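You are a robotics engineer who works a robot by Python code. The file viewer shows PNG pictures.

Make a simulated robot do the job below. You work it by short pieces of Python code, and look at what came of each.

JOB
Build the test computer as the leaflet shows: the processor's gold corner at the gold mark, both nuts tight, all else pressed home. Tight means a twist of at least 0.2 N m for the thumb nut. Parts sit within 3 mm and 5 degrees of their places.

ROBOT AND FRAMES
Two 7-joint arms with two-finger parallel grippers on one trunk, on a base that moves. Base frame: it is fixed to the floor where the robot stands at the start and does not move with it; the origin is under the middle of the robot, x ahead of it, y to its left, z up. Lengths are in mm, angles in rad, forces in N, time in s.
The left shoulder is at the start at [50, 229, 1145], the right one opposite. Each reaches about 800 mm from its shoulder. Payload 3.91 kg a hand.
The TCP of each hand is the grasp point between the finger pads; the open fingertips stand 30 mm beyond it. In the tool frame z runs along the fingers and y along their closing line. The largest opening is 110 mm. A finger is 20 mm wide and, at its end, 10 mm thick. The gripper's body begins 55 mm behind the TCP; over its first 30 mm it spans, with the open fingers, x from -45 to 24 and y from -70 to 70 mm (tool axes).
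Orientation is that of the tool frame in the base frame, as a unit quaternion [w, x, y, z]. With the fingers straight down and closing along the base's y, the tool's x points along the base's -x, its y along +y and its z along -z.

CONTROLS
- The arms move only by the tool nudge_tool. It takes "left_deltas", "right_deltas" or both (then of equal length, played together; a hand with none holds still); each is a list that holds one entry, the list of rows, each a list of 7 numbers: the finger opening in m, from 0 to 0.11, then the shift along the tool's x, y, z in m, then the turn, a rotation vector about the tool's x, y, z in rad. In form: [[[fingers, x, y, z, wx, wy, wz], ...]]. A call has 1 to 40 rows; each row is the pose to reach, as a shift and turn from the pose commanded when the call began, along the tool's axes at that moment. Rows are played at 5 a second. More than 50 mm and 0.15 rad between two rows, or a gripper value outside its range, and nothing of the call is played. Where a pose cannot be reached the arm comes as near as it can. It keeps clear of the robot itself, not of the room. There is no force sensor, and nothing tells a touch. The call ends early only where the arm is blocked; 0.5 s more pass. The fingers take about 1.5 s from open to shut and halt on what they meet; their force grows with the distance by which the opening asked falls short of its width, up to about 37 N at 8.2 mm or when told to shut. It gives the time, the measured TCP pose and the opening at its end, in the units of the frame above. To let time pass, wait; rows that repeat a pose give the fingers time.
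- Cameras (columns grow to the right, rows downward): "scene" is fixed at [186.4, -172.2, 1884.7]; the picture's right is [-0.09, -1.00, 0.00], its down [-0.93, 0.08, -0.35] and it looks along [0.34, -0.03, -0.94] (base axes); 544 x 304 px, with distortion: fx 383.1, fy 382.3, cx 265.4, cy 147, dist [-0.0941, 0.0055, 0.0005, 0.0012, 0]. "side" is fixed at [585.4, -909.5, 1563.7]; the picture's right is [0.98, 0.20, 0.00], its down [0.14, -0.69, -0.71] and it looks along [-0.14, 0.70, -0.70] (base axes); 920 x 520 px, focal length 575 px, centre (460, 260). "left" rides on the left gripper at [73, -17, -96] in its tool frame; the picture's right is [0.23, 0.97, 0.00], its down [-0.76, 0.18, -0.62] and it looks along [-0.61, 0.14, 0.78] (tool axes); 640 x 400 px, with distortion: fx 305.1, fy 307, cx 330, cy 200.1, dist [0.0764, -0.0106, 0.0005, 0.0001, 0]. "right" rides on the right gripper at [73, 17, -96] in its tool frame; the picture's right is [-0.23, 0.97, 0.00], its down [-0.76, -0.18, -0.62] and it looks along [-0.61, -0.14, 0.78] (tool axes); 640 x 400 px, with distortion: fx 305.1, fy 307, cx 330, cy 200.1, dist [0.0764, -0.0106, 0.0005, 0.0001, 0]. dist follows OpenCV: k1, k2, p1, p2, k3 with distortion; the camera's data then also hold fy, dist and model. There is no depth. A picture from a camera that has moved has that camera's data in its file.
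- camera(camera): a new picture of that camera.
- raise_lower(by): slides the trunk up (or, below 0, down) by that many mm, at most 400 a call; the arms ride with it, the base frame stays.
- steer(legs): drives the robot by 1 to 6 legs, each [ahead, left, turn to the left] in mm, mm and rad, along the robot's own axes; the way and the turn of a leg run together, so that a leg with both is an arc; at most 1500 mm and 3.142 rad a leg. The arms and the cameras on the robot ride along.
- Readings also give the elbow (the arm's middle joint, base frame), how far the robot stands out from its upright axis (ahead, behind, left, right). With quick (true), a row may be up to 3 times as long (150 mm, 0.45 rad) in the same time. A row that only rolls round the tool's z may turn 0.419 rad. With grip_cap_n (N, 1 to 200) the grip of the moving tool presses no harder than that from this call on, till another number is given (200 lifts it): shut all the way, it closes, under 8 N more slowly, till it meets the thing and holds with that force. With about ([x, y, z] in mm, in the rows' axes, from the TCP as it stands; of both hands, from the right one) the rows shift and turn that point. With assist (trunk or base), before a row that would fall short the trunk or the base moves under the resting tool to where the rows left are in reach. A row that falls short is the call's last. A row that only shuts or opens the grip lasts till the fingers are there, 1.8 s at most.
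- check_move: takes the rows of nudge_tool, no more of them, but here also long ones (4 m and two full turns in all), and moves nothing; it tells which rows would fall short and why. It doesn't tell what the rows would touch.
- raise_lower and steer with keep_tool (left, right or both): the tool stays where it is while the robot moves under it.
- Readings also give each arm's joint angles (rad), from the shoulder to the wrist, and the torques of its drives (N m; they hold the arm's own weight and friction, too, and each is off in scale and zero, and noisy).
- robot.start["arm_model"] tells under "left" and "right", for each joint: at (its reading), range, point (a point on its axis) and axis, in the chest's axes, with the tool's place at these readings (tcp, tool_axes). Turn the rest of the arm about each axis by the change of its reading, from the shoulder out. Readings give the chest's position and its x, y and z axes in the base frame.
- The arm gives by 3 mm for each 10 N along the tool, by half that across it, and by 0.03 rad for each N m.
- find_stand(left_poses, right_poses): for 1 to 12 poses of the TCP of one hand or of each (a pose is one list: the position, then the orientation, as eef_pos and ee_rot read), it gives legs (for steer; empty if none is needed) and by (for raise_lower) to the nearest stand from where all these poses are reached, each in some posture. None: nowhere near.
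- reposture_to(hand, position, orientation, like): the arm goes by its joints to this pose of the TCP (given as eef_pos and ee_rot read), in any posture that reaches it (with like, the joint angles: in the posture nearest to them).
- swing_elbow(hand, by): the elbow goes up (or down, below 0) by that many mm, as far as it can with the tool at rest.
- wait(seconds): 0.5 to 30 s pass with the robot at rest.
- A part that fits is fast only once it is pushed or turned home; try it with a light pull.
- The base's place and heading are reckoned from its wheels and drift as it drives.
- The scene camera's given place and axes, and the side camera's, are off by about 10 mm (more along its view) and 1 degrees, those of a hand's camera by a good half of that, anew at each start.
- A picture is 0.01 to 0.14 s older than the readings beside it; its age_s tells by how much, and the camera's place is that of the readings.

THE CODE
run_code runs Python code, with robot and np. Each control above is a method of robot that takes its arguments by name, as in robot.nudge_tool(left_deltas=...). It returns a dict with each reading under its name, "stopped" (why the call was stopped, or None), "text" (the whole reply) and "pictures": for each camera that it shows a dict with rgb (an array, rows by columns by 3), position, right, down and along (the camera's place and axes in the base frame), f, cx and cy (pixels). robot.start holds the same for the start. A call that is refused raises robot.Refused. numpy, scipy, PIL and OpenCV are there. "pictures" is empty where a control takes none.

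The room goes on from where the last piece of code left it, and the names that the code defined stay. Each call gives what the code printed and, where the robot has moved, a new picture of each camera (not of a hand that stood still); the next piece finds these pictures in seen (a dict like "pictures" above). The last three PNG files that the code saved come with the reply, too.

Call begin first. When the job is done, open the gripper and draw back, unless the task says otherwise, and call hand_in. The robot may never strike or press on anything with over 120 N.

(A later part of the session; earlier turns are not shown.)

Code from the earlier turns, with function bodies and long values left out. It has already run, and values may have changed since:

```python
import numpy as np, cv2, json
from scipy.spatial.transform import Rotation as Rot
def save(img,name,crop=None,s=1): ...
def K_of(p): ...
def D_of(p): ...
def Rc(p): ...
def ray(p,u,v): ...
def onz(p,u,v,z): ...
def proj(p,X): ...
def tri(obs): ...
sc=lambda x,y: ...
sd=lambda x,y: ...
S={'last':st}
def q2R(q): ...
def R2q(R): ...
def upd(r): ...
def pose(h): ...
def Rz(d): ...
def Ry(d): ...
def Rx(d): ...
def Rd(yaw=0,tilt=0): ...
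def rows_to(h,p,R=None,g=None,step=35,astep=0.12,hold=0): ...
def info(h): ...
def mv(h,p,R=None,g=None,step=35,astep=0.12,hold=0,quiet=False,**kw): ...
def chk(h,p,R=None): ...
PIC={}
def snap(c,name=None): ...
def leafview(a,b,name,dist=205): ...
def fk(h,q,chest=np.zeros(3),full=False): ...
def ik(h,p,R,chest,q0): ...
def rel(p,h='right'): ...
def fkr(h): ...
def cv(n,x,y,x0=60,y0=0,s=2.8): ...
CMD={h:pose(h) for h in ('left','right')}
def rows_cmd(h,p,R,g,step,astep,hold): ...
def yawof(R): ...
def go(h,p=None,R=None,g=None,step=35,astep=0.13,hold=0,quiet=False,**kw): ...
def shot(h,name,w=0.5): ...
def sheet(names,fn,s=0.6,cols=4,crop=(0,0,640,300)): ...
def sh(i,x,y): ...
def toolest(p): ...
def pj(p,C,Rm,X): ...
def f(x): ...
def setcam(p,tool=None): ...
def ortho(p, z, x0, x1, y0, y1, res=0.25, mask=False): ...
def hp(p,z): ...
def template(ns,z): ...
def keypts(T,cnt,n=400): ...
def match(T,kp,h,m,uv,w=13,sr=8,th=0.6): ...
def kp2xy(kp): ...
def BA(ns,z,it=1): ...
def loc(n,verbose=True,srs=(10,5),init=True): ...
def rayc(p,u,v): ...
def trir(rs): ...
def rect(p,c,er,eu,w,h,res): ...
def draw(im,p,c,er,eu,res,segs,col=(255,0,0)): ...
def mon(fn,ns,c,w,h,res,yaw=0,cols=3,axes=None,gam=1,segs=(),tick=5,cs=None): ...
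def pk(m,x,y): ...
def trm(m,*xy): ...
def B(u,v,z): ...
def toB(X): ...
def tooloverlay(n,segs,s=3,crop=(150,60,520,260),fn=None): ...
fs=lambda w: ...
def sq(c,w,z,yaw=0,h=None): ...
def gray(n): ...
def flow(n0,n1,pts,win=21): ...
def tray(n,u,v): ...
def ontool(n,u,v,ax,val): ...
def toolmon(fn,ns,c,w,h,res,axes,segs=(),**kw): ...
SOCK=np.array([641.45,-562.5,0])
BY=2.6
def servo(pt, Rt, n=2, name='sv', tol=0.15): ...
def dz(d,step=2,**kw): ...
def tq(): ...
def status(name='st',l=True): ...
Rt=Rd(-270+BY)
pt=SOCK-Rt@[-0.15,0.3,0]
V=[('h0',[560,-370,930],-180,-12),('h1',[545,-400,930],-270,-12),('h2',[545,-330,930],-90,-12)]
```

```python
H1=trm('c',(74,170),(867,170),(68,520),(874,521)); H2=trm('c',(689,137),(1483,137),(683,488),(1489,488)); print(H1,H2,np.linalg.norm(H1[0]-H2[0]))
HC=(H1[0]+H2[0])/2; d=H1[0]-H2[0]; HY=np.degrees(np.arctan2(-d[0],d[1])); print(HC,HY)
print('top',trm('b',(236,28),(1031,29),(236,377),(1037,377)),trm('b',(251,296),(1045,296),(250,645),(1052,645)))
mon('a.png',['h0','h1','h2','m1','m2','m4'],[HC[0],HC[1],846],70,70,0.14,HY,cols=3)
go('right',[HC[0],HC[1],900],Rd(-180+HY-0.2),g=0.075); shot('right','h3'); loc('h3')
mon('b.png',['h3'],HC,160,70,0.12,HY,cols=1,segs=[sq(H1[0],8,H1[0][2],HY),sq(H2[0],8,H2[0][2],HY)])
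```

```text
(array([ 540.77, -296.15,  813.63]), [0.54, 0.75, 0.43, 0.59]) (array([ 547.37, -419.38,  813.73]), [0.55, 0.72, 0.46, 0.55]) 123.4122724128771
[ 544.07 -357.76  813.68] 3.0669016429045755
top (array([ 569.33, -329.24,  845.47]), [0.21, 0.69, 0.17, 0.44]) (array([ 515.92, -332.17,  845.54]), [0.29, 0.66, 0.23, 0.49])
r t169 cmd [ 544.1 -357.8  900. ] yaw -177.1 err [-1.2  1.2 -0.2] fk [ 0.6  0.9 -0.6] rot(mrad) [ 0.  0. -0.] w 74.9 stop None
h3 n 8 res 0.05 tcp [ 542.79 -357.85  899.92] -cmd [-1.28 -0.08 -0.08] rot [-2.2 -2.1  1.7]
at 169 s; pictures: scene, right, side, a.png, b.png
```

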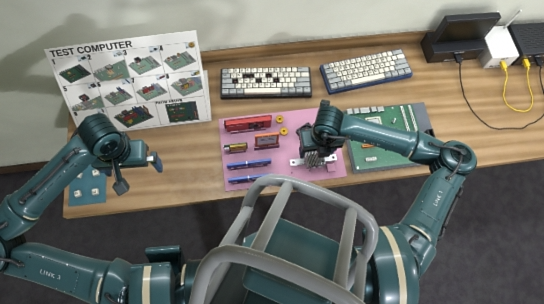

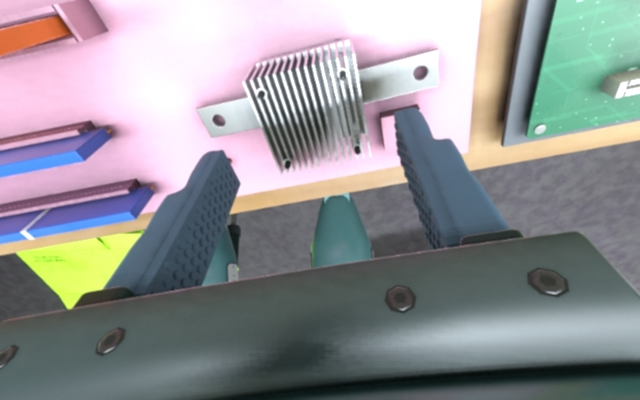

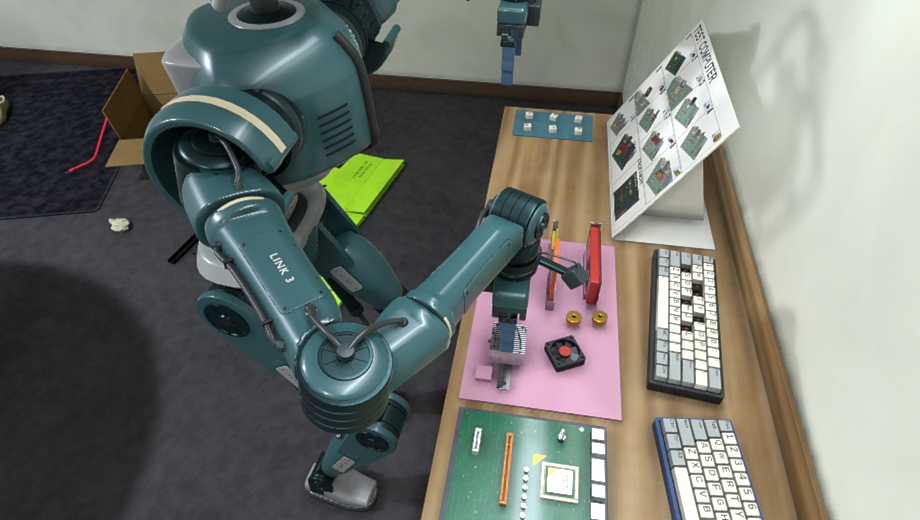

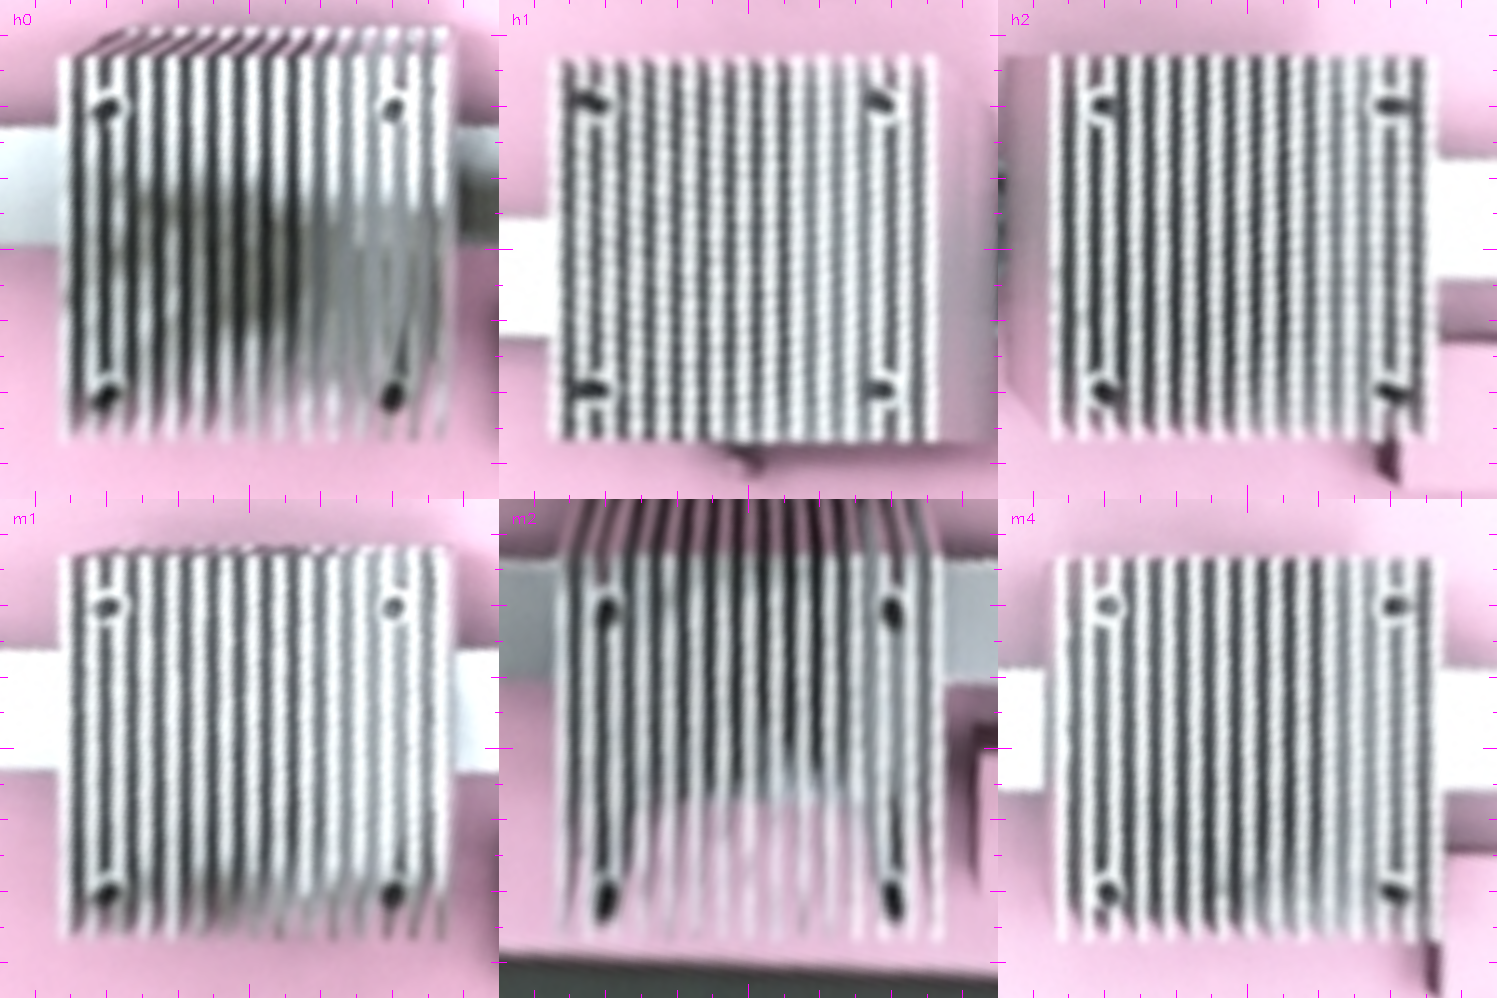

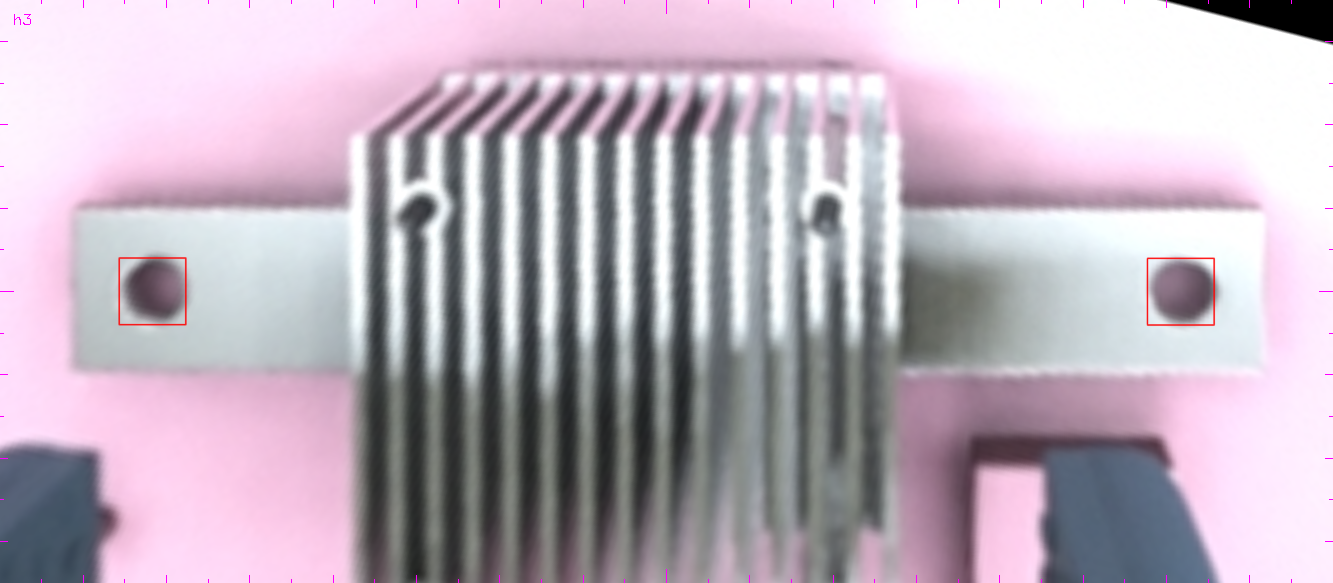

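```python
go('right',[HC[0]+1.0,HC[1],880],step=12); shot('right','h4'); setcam(PIC['h4'])
def holes(n,guess,r=9):
    # centre of the dark hole near each guessed world point, in the flattened picture
    out=[]
    for g in guess:
        im=cv2.cvtColor(rect(PIC[n],g,np.array([0,-1.,0]),np.array([1.,0,0]),2*r,2*r,0.1),cv2.COLOR_RGB2GRAY).astype(np.float32)
        t=np.zeros((121,121),np.float32); cv2.circle(t,(60,60),38,-1,-1)
        cc=cv2.matchTemplate(im,t,cv2.TM_CCOEFF_NORMED); i,j=np.unravel_index(cc.argmax(),cc.shape)
        out.append((np.array(g)+[-(i+60-(im.shape[0]-1)/2)*.1,-(j+60-(im.shape[1]-1)/2)*.1,0],round(float(cc.max()),2)))
    return out
hh=holes('h4',[H1[0],H2[0]]); print(hh,PIC['h4']['T'][0])
assert min(h[1] for h in hh)>0.6 and np.linalg.norm((hh[0][0]+hh[1][0])/2-HC)<2
go('right',[HC[0]+1.0,HC[1],854],step=8); shot('right','h5'); setcam(PIC['h5'])
hh=holes('h5',[H1[0],H2[0]]); print(hh,PIC['h5']['T'][0])
assert min(h[1] for h in hh)>0.6 and np.linalg.norm((hh[0][0]+hh[1][0])/2-HC)<2
go('right',g=0.0,grip_cap_n=28); shot('right','h6'); setcam(PIC['h6']); print(holes('h6',[H1[0],H2[0]]),PIC['h6']['T'][0])
dz(20,step=5); shot('right','h7')
zt=PIC['h6']['T'][0][2]-813.7
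toolmon('a.png',['h6','h7'],[0,0,zt],160,70,0.11,([0,1,0],[1,0,0]),segs=[sq([0,62],8,zt),sq([0,-62],8,zt)],cols=1); print(zt)
```

```text
r t170 cmd [ 545.1 -357.8  880. ] yaw -177.1 err [-0.1 -1.8 -0.7] fk [ 0.1 -0.2 -1. ] rot(mrad) [-4. -0.  4.] w 74.9 stop None
[(array([ 541.52, -296.5 ,  813.63]), 0.92), (array([ 548.02, -419.53,  813.73]), 0.94)] [ 544.38 -358.8   879.58]
r t172 cmd [ 545.1 -357.8  854. ] yaw -177.1 err [-1.4 -0.9 -0.5] fk [ 1.   0.6 -0.5] rot(mrad) [-4. -2.  2.] w 74.9 stop None
[(array([ 541.42, -296.4 ,  813.63]), 0.55), (array([ 547.62, -419.03,  813.73]), 0.95)] [ 544.17 -357.94  853.54]
Traceback (most recent call last):
  File "code31", line 16, in <module>
    assert min(h[1] for h in hh)>0.6 and np.linalg.norm((hh[0][0]+hh[1][0])/2-HC)<2
           ^^^^^^^^^^^^^^^^^^^^^^^^^^^^^^^^^^^^^^^^^^^^^^^^^^^^^^^^^^^^^^^^^^^^^^^^
AssertionError
at 172 s; pictures: scene, right, side
```

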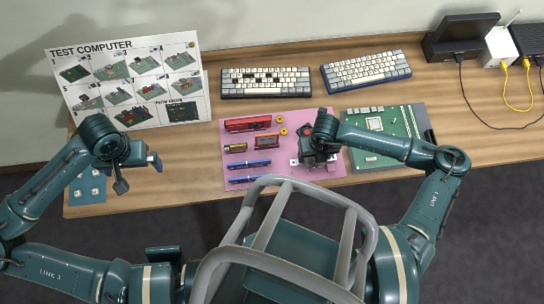

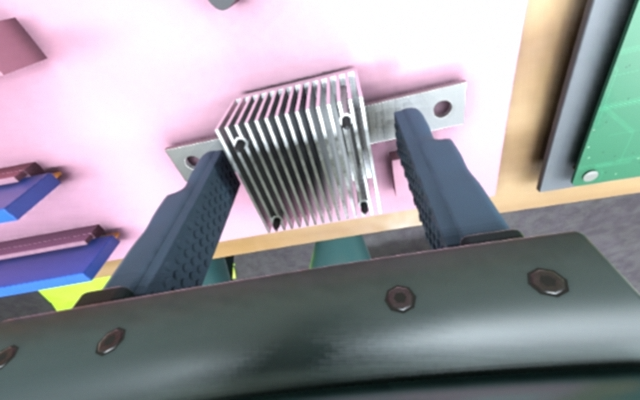

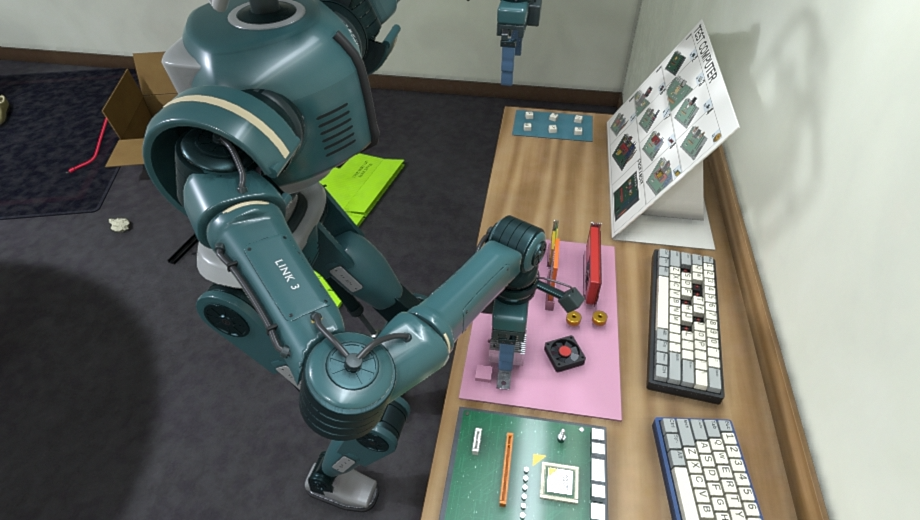

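```python
go('right',g=0.0,grip_cap_n=28); shot('right','h6'); setcam(PIC['h6']); print(holes('h6',[H1[0],H2[0]]),PIC['h6']['T'][0])
dz(20,step=5); shot('right','h7')
zt=PIC['h6']['T'][0][2]-813.7
toolmon('a.png',['h6','h7'],[0,0,zt],160,70,0.11,([0,1,0],[1,0,0]),segs=[sq([0,62],8,zt),sq([0,-62],8,zt)],cols=1); print(zt)
```

```text
r t173 cmd [ 545.1 -357.8  854. ] yaw -177.1 err [-1.5 -0.9 -0.6] fk [ 0.5  0.8 -1.3] rot(mrad) [-4. -2.  4.] w 53.4 stop None
[(array([ 541.42, -297.1 ,  813.63]), 0.9), (array([ 547.72, -419.83,  813.73]), 0.95)] [ 544.15 -357.94  853.54]
39.83942588502646
at 175 s; pictures: scene, right, side, a.png
```

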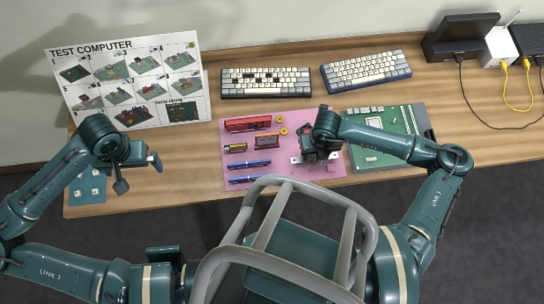

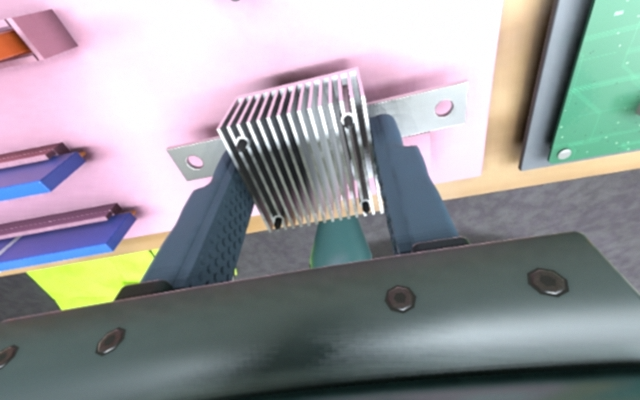

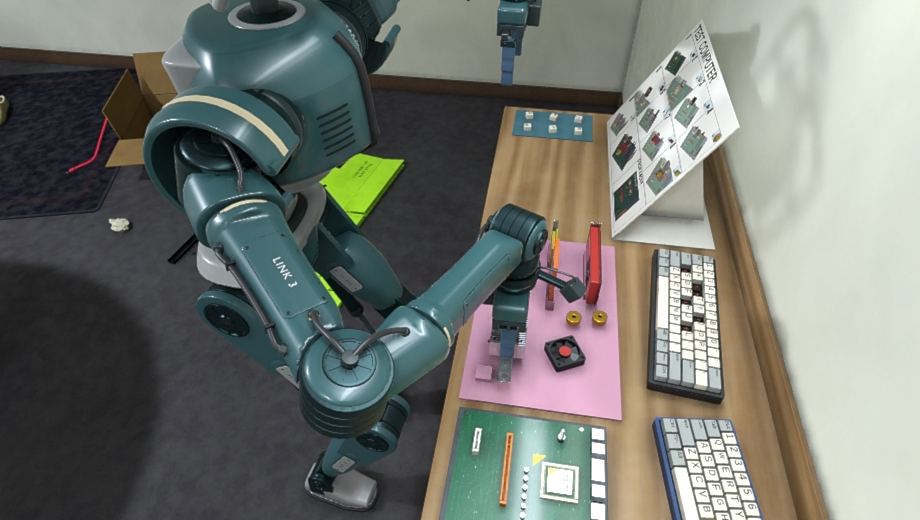

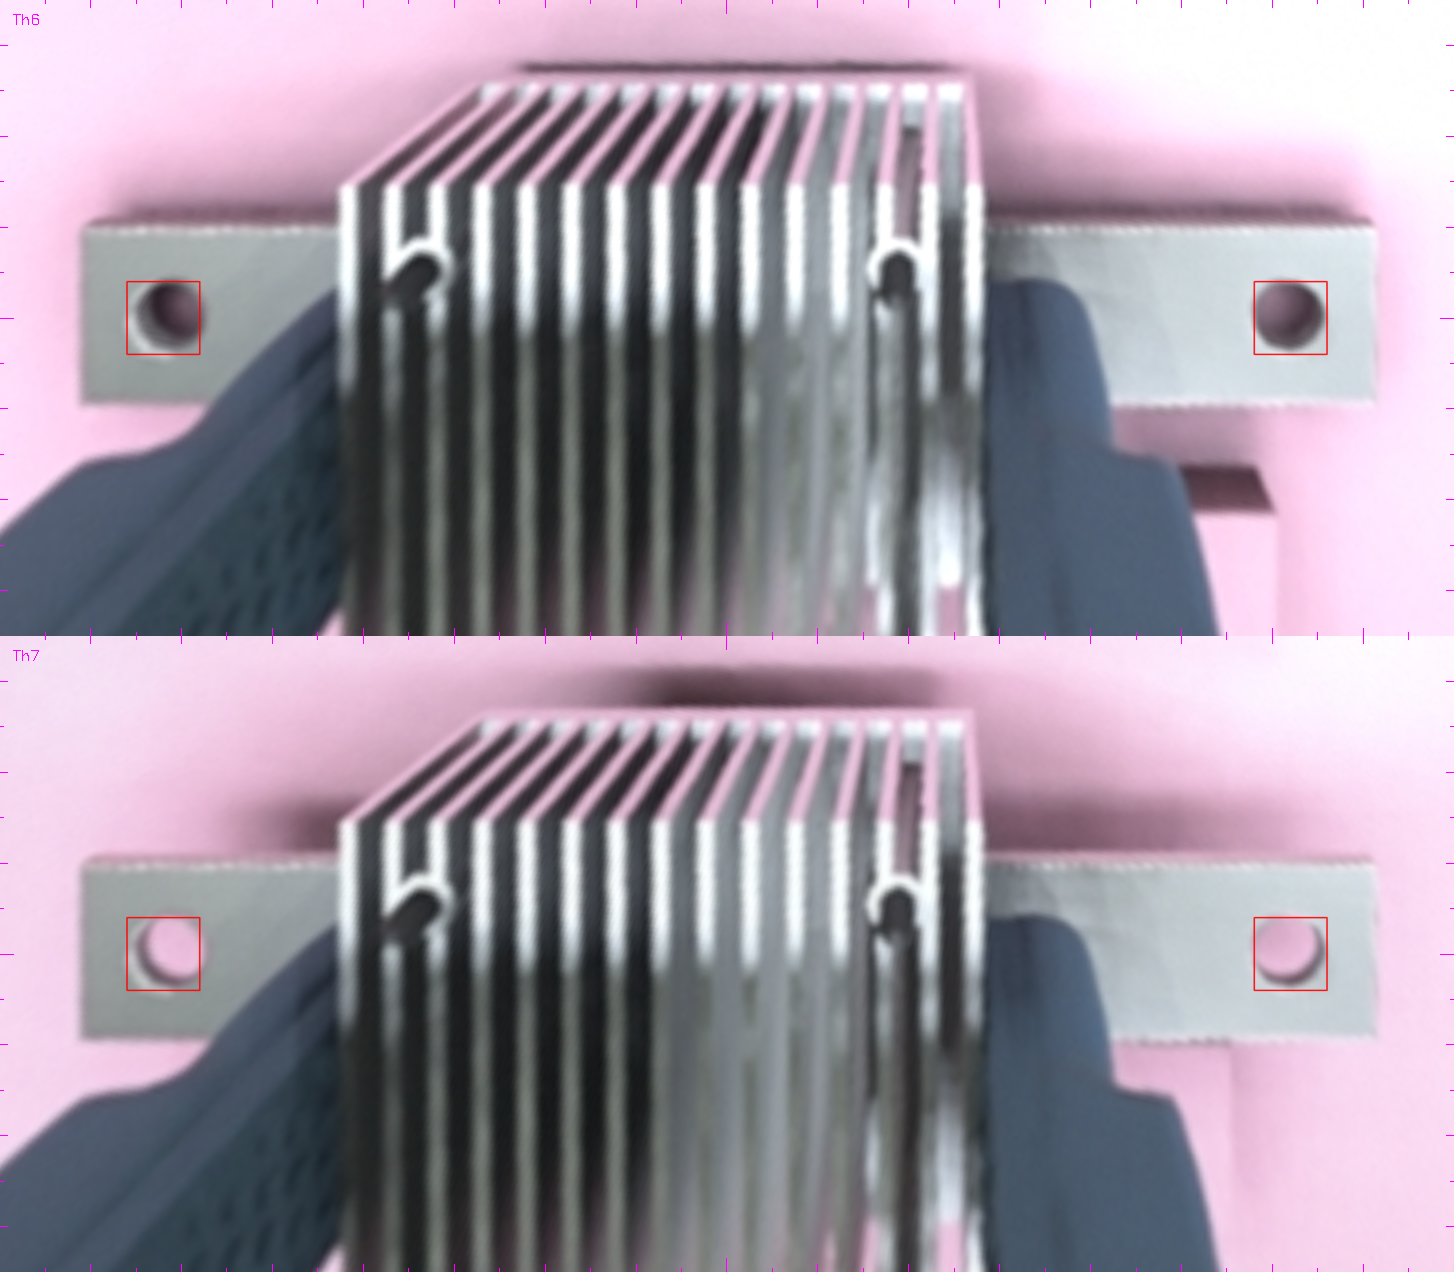

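```python
go('right',[HC[0]+1,HC[1],925],step=20,quiet=True)
STM=np.array([641.35,-562.45,0]); Rt=Rd(-180+BY); pt=STM-Rt@[0.3,0.2,0]
go('right',pt+[0.5,0.3,925],Rd(-180+BY-0.2),step=25,quiet=True)
go('right',pt+[0.5,0.3,897],step=8,quiet=True); upd(robot.wait(seconds=0.7))
servo(pt+[0,0,895],Rt,2,tol=0.3)
save(PIC['sv']['rgb'],'a.png',(140,50,500,240),4)
```

```text
servo err [-0.39  0.14 -1.35] [-0.3 -0.  -0.1]
 servo err [ 0.58  0.21 -0.45] [ 0.1 -0.1 -0.1]
 servo err [-0.53 -0.69  0.4 ] [-0.7  0.6 -0.5]
at 183 s; pictures: scene, right, side, a.png
```

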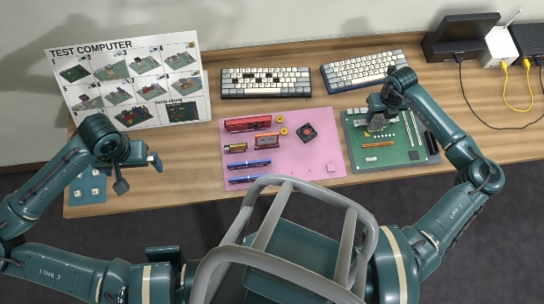

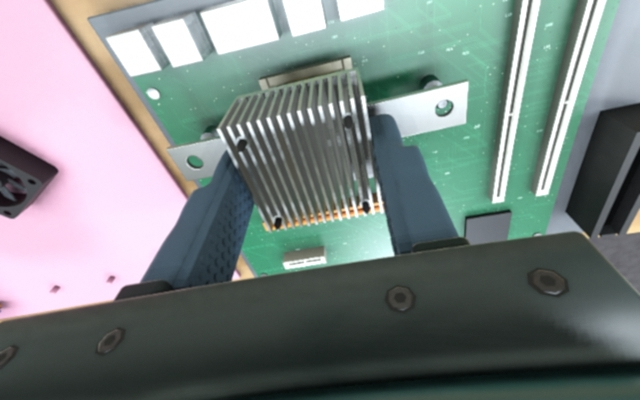

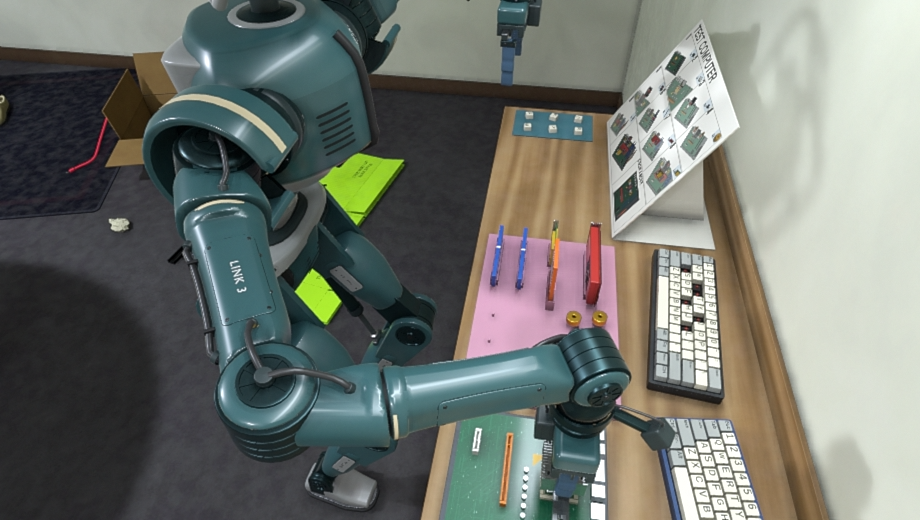

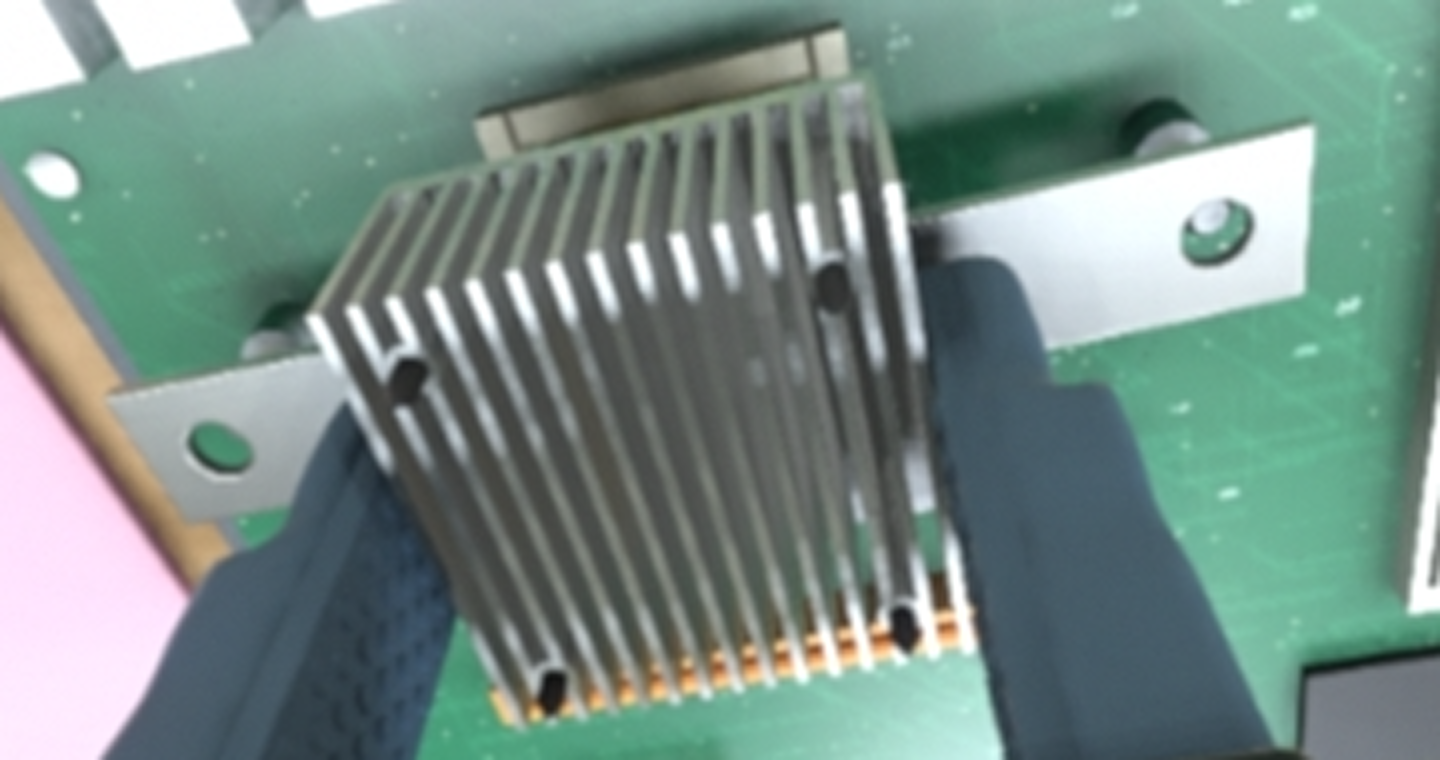

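```python
def servo(pt,Rt,n=3,name='sv',tol=0.2,up=4,gain=1.0):
    # every correction ends with the same downward move, so the joints' slack is taken up the same way
    for i in range(n+1):
        shot('right',name)
        if not loc(name,verbose=False): return False
        a,b=PIC[name]['T']; e=np.array(pt)-a; dR=Rt@b.T; er=Rot.from_matrix(dR).as_rotvec()*1000
        print(' servo err',e.round(2),er.round(1))
        if i==n or (np.linalg.norm(e[:2])<tol and abs(e[2])<0.6 and np.linalg.norm(er)<3): return True
        assert np.linalg.norm(e)<12
        go('right',CMD['right'][0]+gain*e+[0,0,up],dR@CMD['right'][1],step=4,quiet=True); dz(-up)
dz(4); dz(-4); servo(pt+[0,0,895],Rt)
for d in (-2,-2,-2): dz(d); status()
save(PIC['st']['rgb'],'a.png',(140,50,500,240),4)
```

```text
servo err [-0.59 -0.22 -0.23] [-0.5  0.3 -0.7]
 servo err [0.1  0.04 0.49] [-0.8 -0.1 -0.5]
cmd z 893.0 tcp [ 641.08 -562.32  892.43] vis lag [-0.06 -0.49 -0.54] tilt [0.  0.1] yaw -177.37 w 53.4 tq [15.55  3.    6.72  1.12 -0.04 -0.04  0.  ]
cmd z 891.0 tcp [ 640.82 -562.27  890.36] vis lag [-0.32 -0.43 -0.62] tilt [0.2 0.7] yaw -177.37 w 53.4 tq [15.34  2.87  6.74  1.57 -0.04  0.01 -0.04]
cmd z 889.0 tcp [ 640.97 -562.38  888.76] vis lag [-0.17 -0.55 -0.21] tilt [0.1 0.4] yaw -177.36 w 53.4 tq [15.39  2.84  6.76  1.59 -0.04 -0.02 -0.02]
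at 191 s; pictures: scene, right, side, a.png
```

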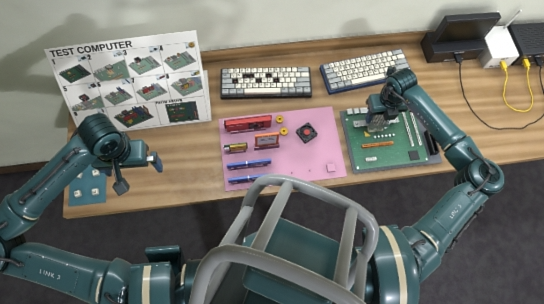

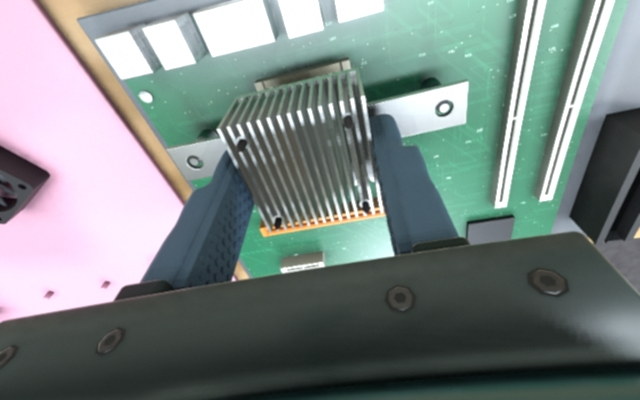

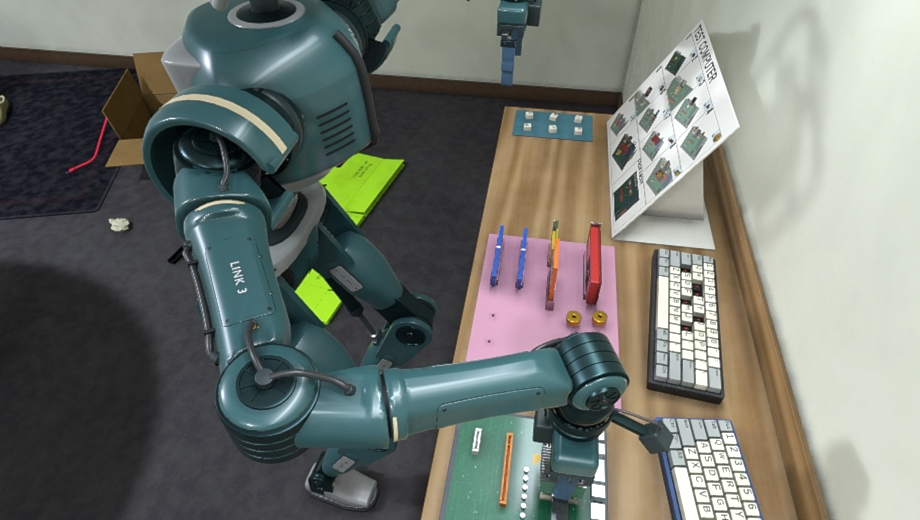

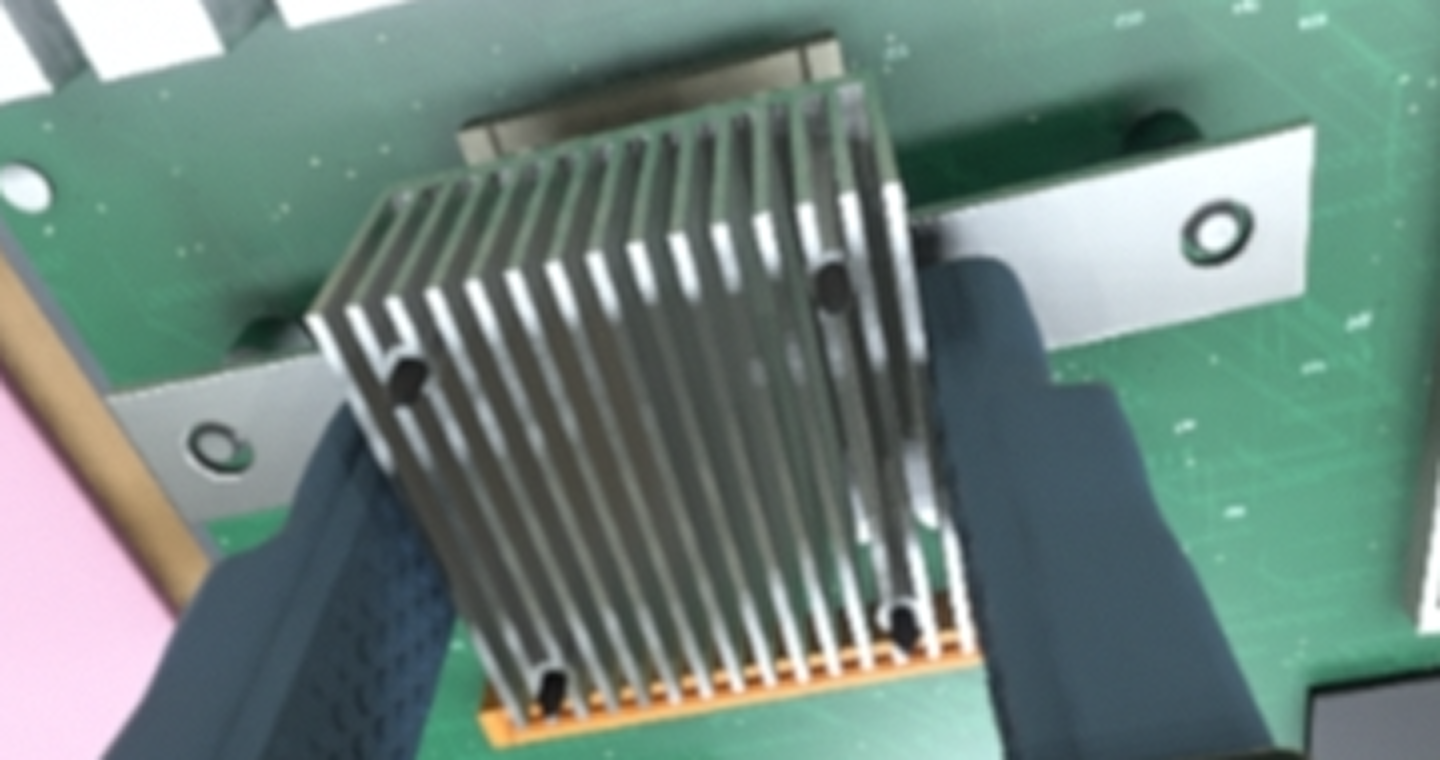

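```python
for d in (-6,-4,-2,-2,-2): dz(d); status()
save(PIC['st']['rgb'],'a.png',(140,50,500,240),4)
```

```text
cmd z 883.0 tcp [ 640.55 -562.29  883.42] vis lag [-0.59 -0.45  0.44] tilt [-0.1  1.4] yaw -177.40 w 53.4 tq [15.64  3.75  6.9   1.53 -0.01  0.02 -0.03]
cmd z 879.0 tcp [ 640.67 -562.45  878.94] vis lag [-0.48 -0.61 -0.04] tilt [-0.3  0.2] yaw -177.35 w 53.4 tq [15.86  3.17  6.78  1.32 -0.03  0.01 -0.01]
cmd z 877.0 tcp [ 640.83 -562.57  876.98] vis lag [-0.31 -0.73  0.01] tilt [0.3 1.3] yaw -177.39 w 53.4 tq [15.32  3.32  6.8   1.49  0.   -0.02  0.01]
cmd z 875.0 tcp [ 640.88 -562.62  875.69] vis lag [-0.27 -0.78  0.72] tilt [ 1.2 -0.4] yaw -177.40 w 53.4 tq [14.35  3.41  6.07  1.24  0.07 -0.14 -0.02]
cmd z 873.0 tcp [ 640.98 -562.28  875.7 ] vis lag [-0.17 -0.44  2.72] tilt [ 2.2 -1. ] yaw -177.45 w 53.4 tq [12.21  1.77  5.19  2.04  0.37 -0.41 -0.07]
at 197 s; pictures: scene, right, side, a.png
```

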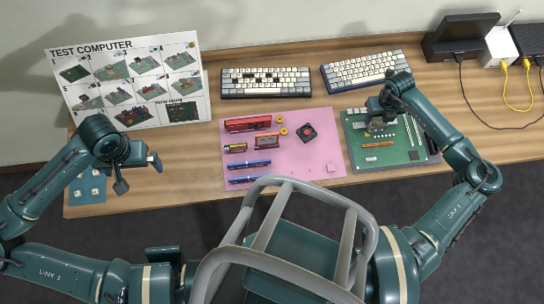

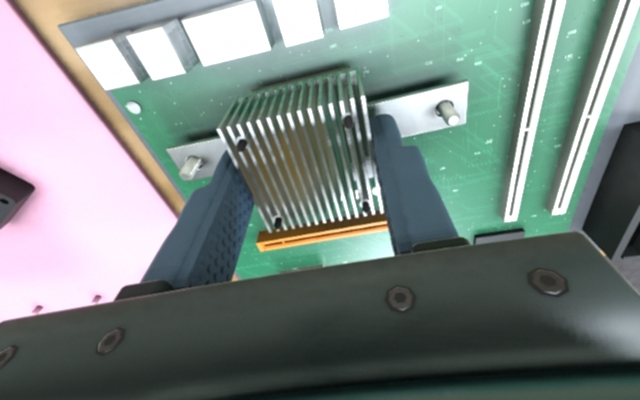

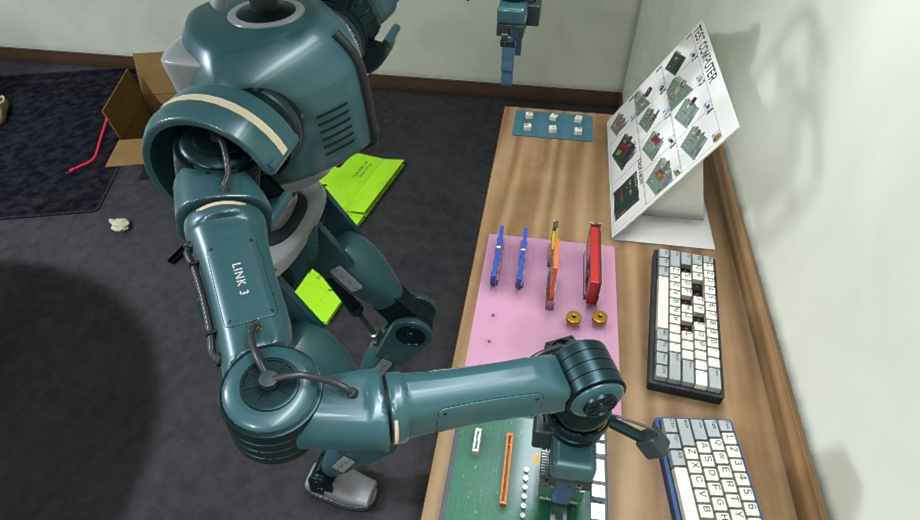

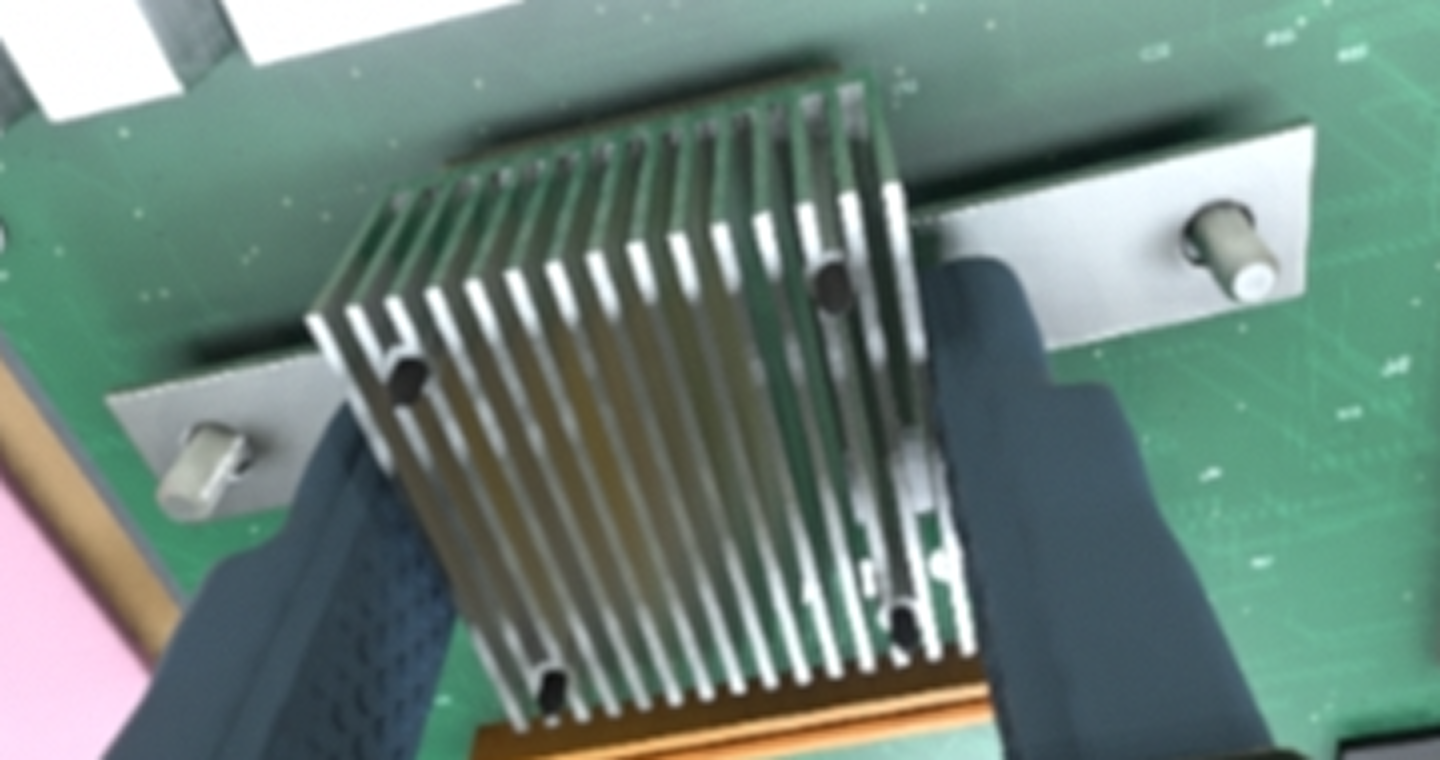

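```python
dz(-3); status(); dz(5.5); go('right',g=0.066,quiet=True); dz(50,step=10); shot('right','k0'); loc('k0')
go('right',[630,-450,950],g=0.06,quiet=True)
V=[('n0',[660,-290,920],-180,-12),('n1',[660,-300,915],-270,-12),('n2',[660,-280,925],-130,-12)]
for n,p,y,t in V:
    go('right',p,Rd(y,t),quiet=True); shot('right',n); loc(n)
mon('a.png',['n0','n1','n2','m0','m2','m3'],[667,-272,819],50,90,0.13,0,cols=3)
mon('b.png',['k0'],STM+[0,0,835.8],160,70,0.12,BY,cols=1)
```

```text
r t198 cmd [ 641.1 -561.8  870. ] yaw -177.6 err [ 1.4 -1.4  5.7] fk [0.8 0.2 7.1] rot(mrad) [-1. -2.  3.] w 53.4 stop None
cmd z 870.0 tcp [ 640.99 -562.23  875.69] vis lag [-0.16 -0.39  5.71] tilt [ 2.3 -1.3] yaw -177.43 w 53.4 tq [10.07  1.95  4.    0.94 -0.02 -0.63 -0.04]
k0 n 64 res 0.12 tcp [ 640.02 -562.33  925.95] -cmd [-1.12 -0.49  0.47] rot [-0.8 -1.6  4.1]
n0 few matches 0
n1 few matches 0
n2 few matches 0
at 214 s; pictures: scene, right, side, a.png, b.png
```

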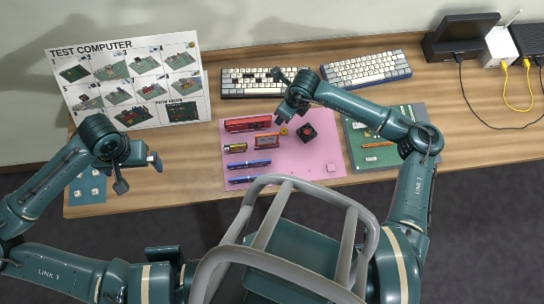

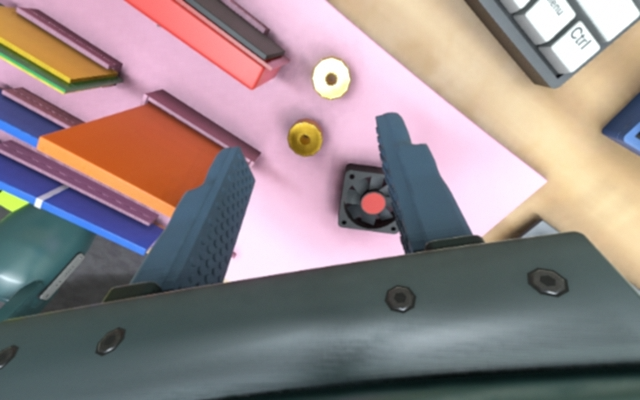

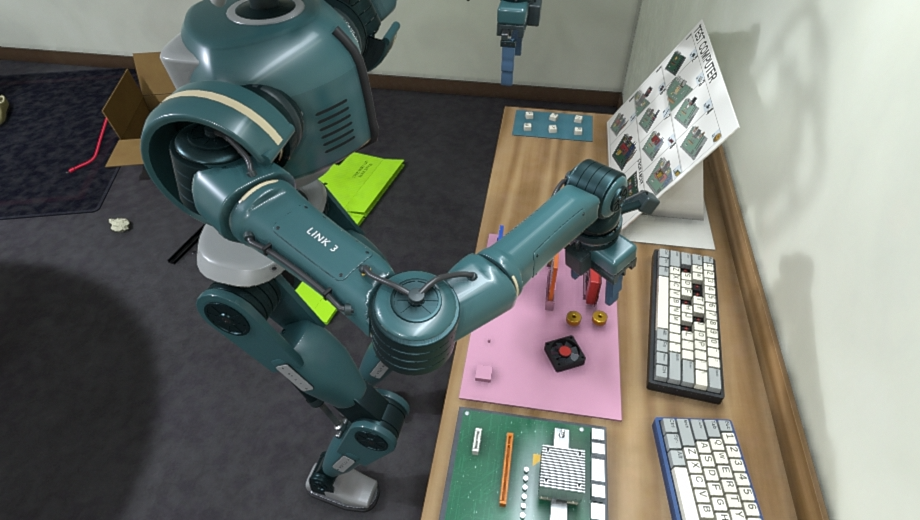

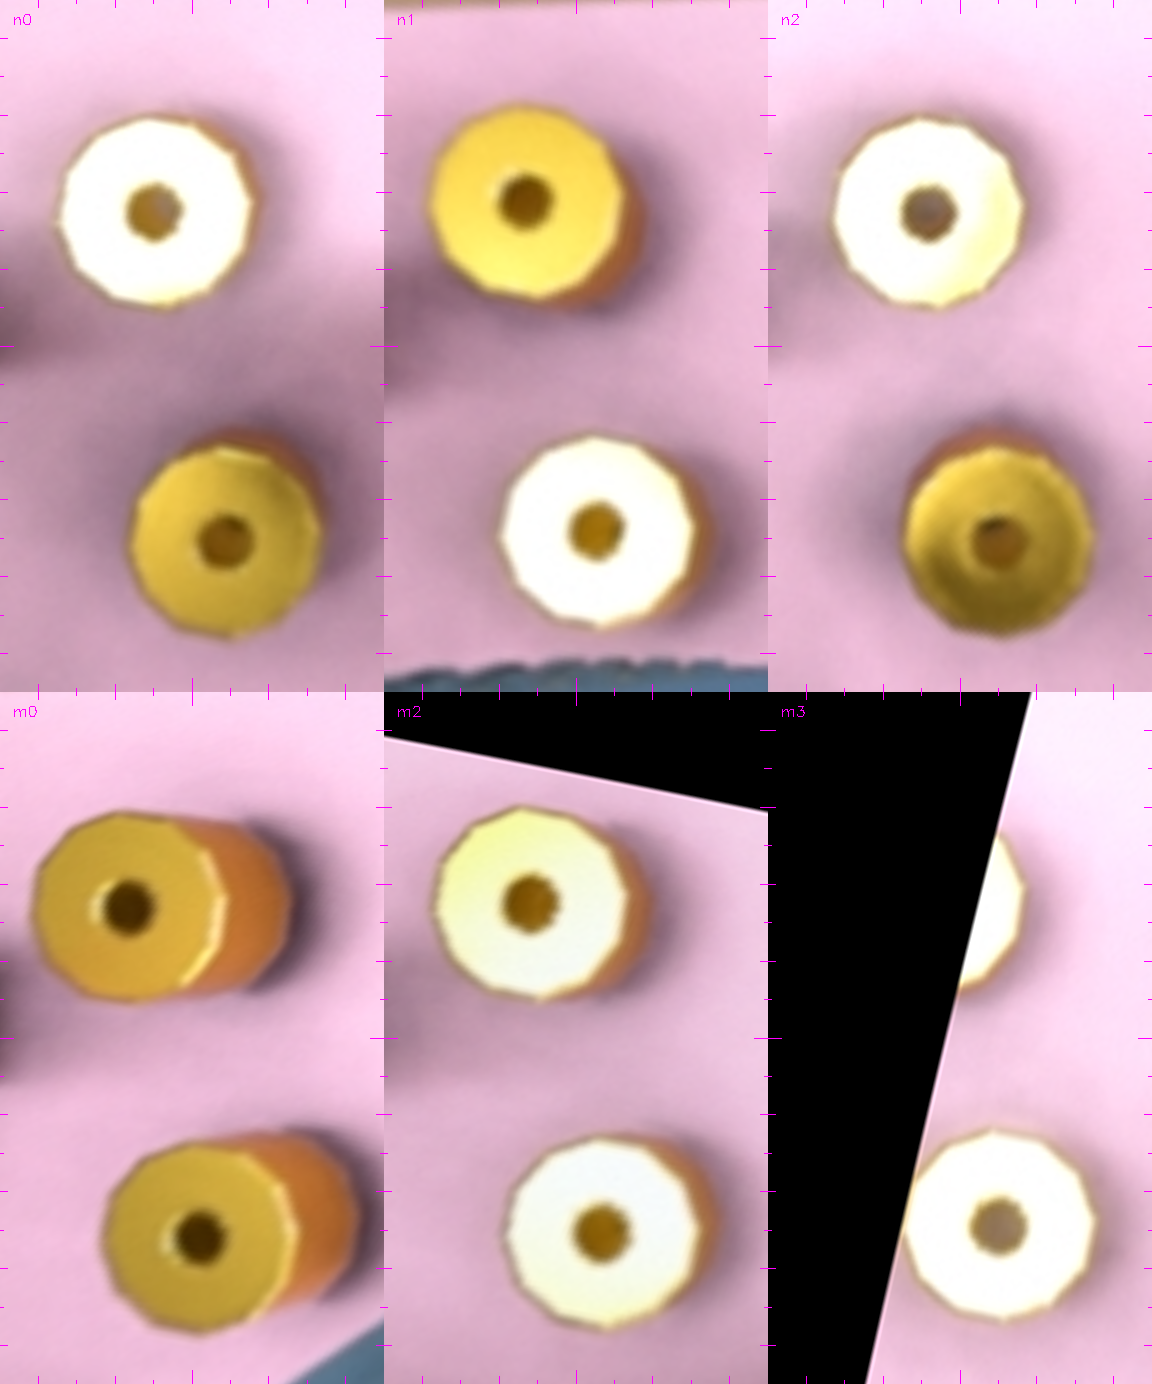

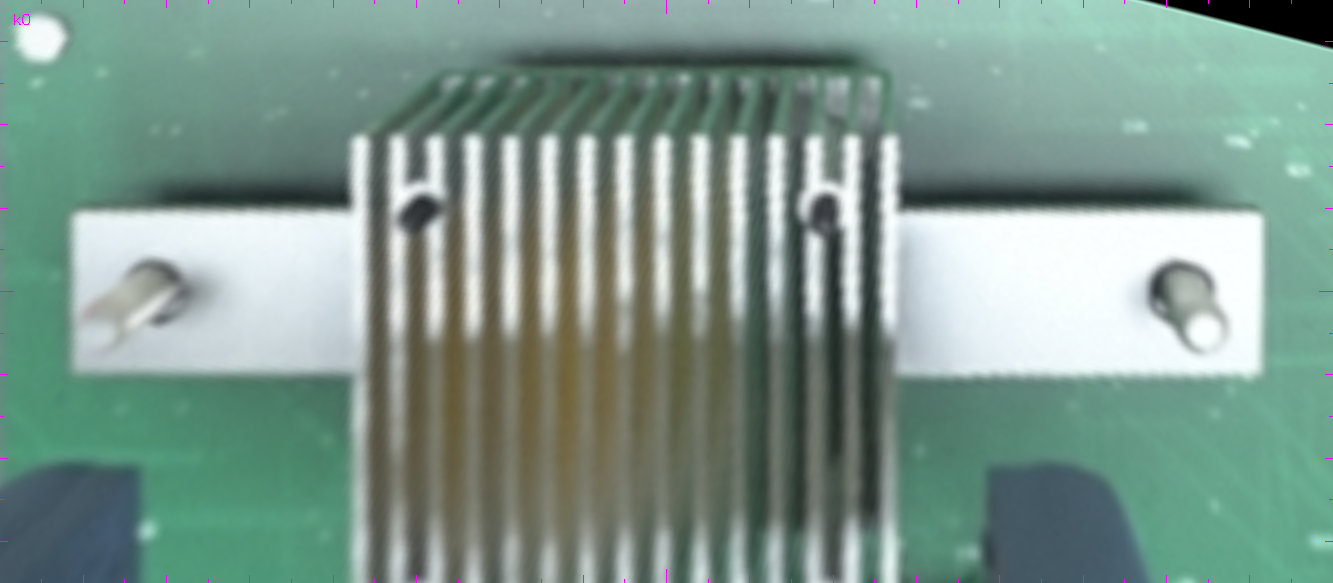

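```python
NA=trm('a',(154,212),(526,201),(929,212),(129,907),(531,903)); NB=trm('a',(225,541),(597,531),(999,541),(200,1238),(602,1233),(999,1226)); print(NA,NB)
print('bottom',trm('a',(200,902),(560,904),(166,206),(553,216)))
go('right',[640,-300,980],Rd(-130,-12),g=0.11,quiet=True)
V=[('r0',[620,-230,975],-180,-12),('r1',[520,-170,975],-180,-12),('r2',[590,-200,975],-270,-12),('r3',[560,-160,985],-90,-12)]
for n,p,y,t in V:
    go('right',p,Rd(y,t),quiet=True); shot('right',n); setcam(PIC[n])
sheet([v[0] for v in V],'a.png',1.25,2)
```

```text
(array([ 684.47, -267.85,  823.48]), [0.45, 0.47, 0.37, 0.48, 0.4]) (array([ 642.51, -276.94,  823.48]), [0.49, 0.55, 0.47, 0.61, 0.45, 0.33])
bottom (array([ 684.83, -267.31,  812.71]), [0.49, 0.23, 0.32, 0.78])
at 228 s; pictures: scene, right, side, a.png
```

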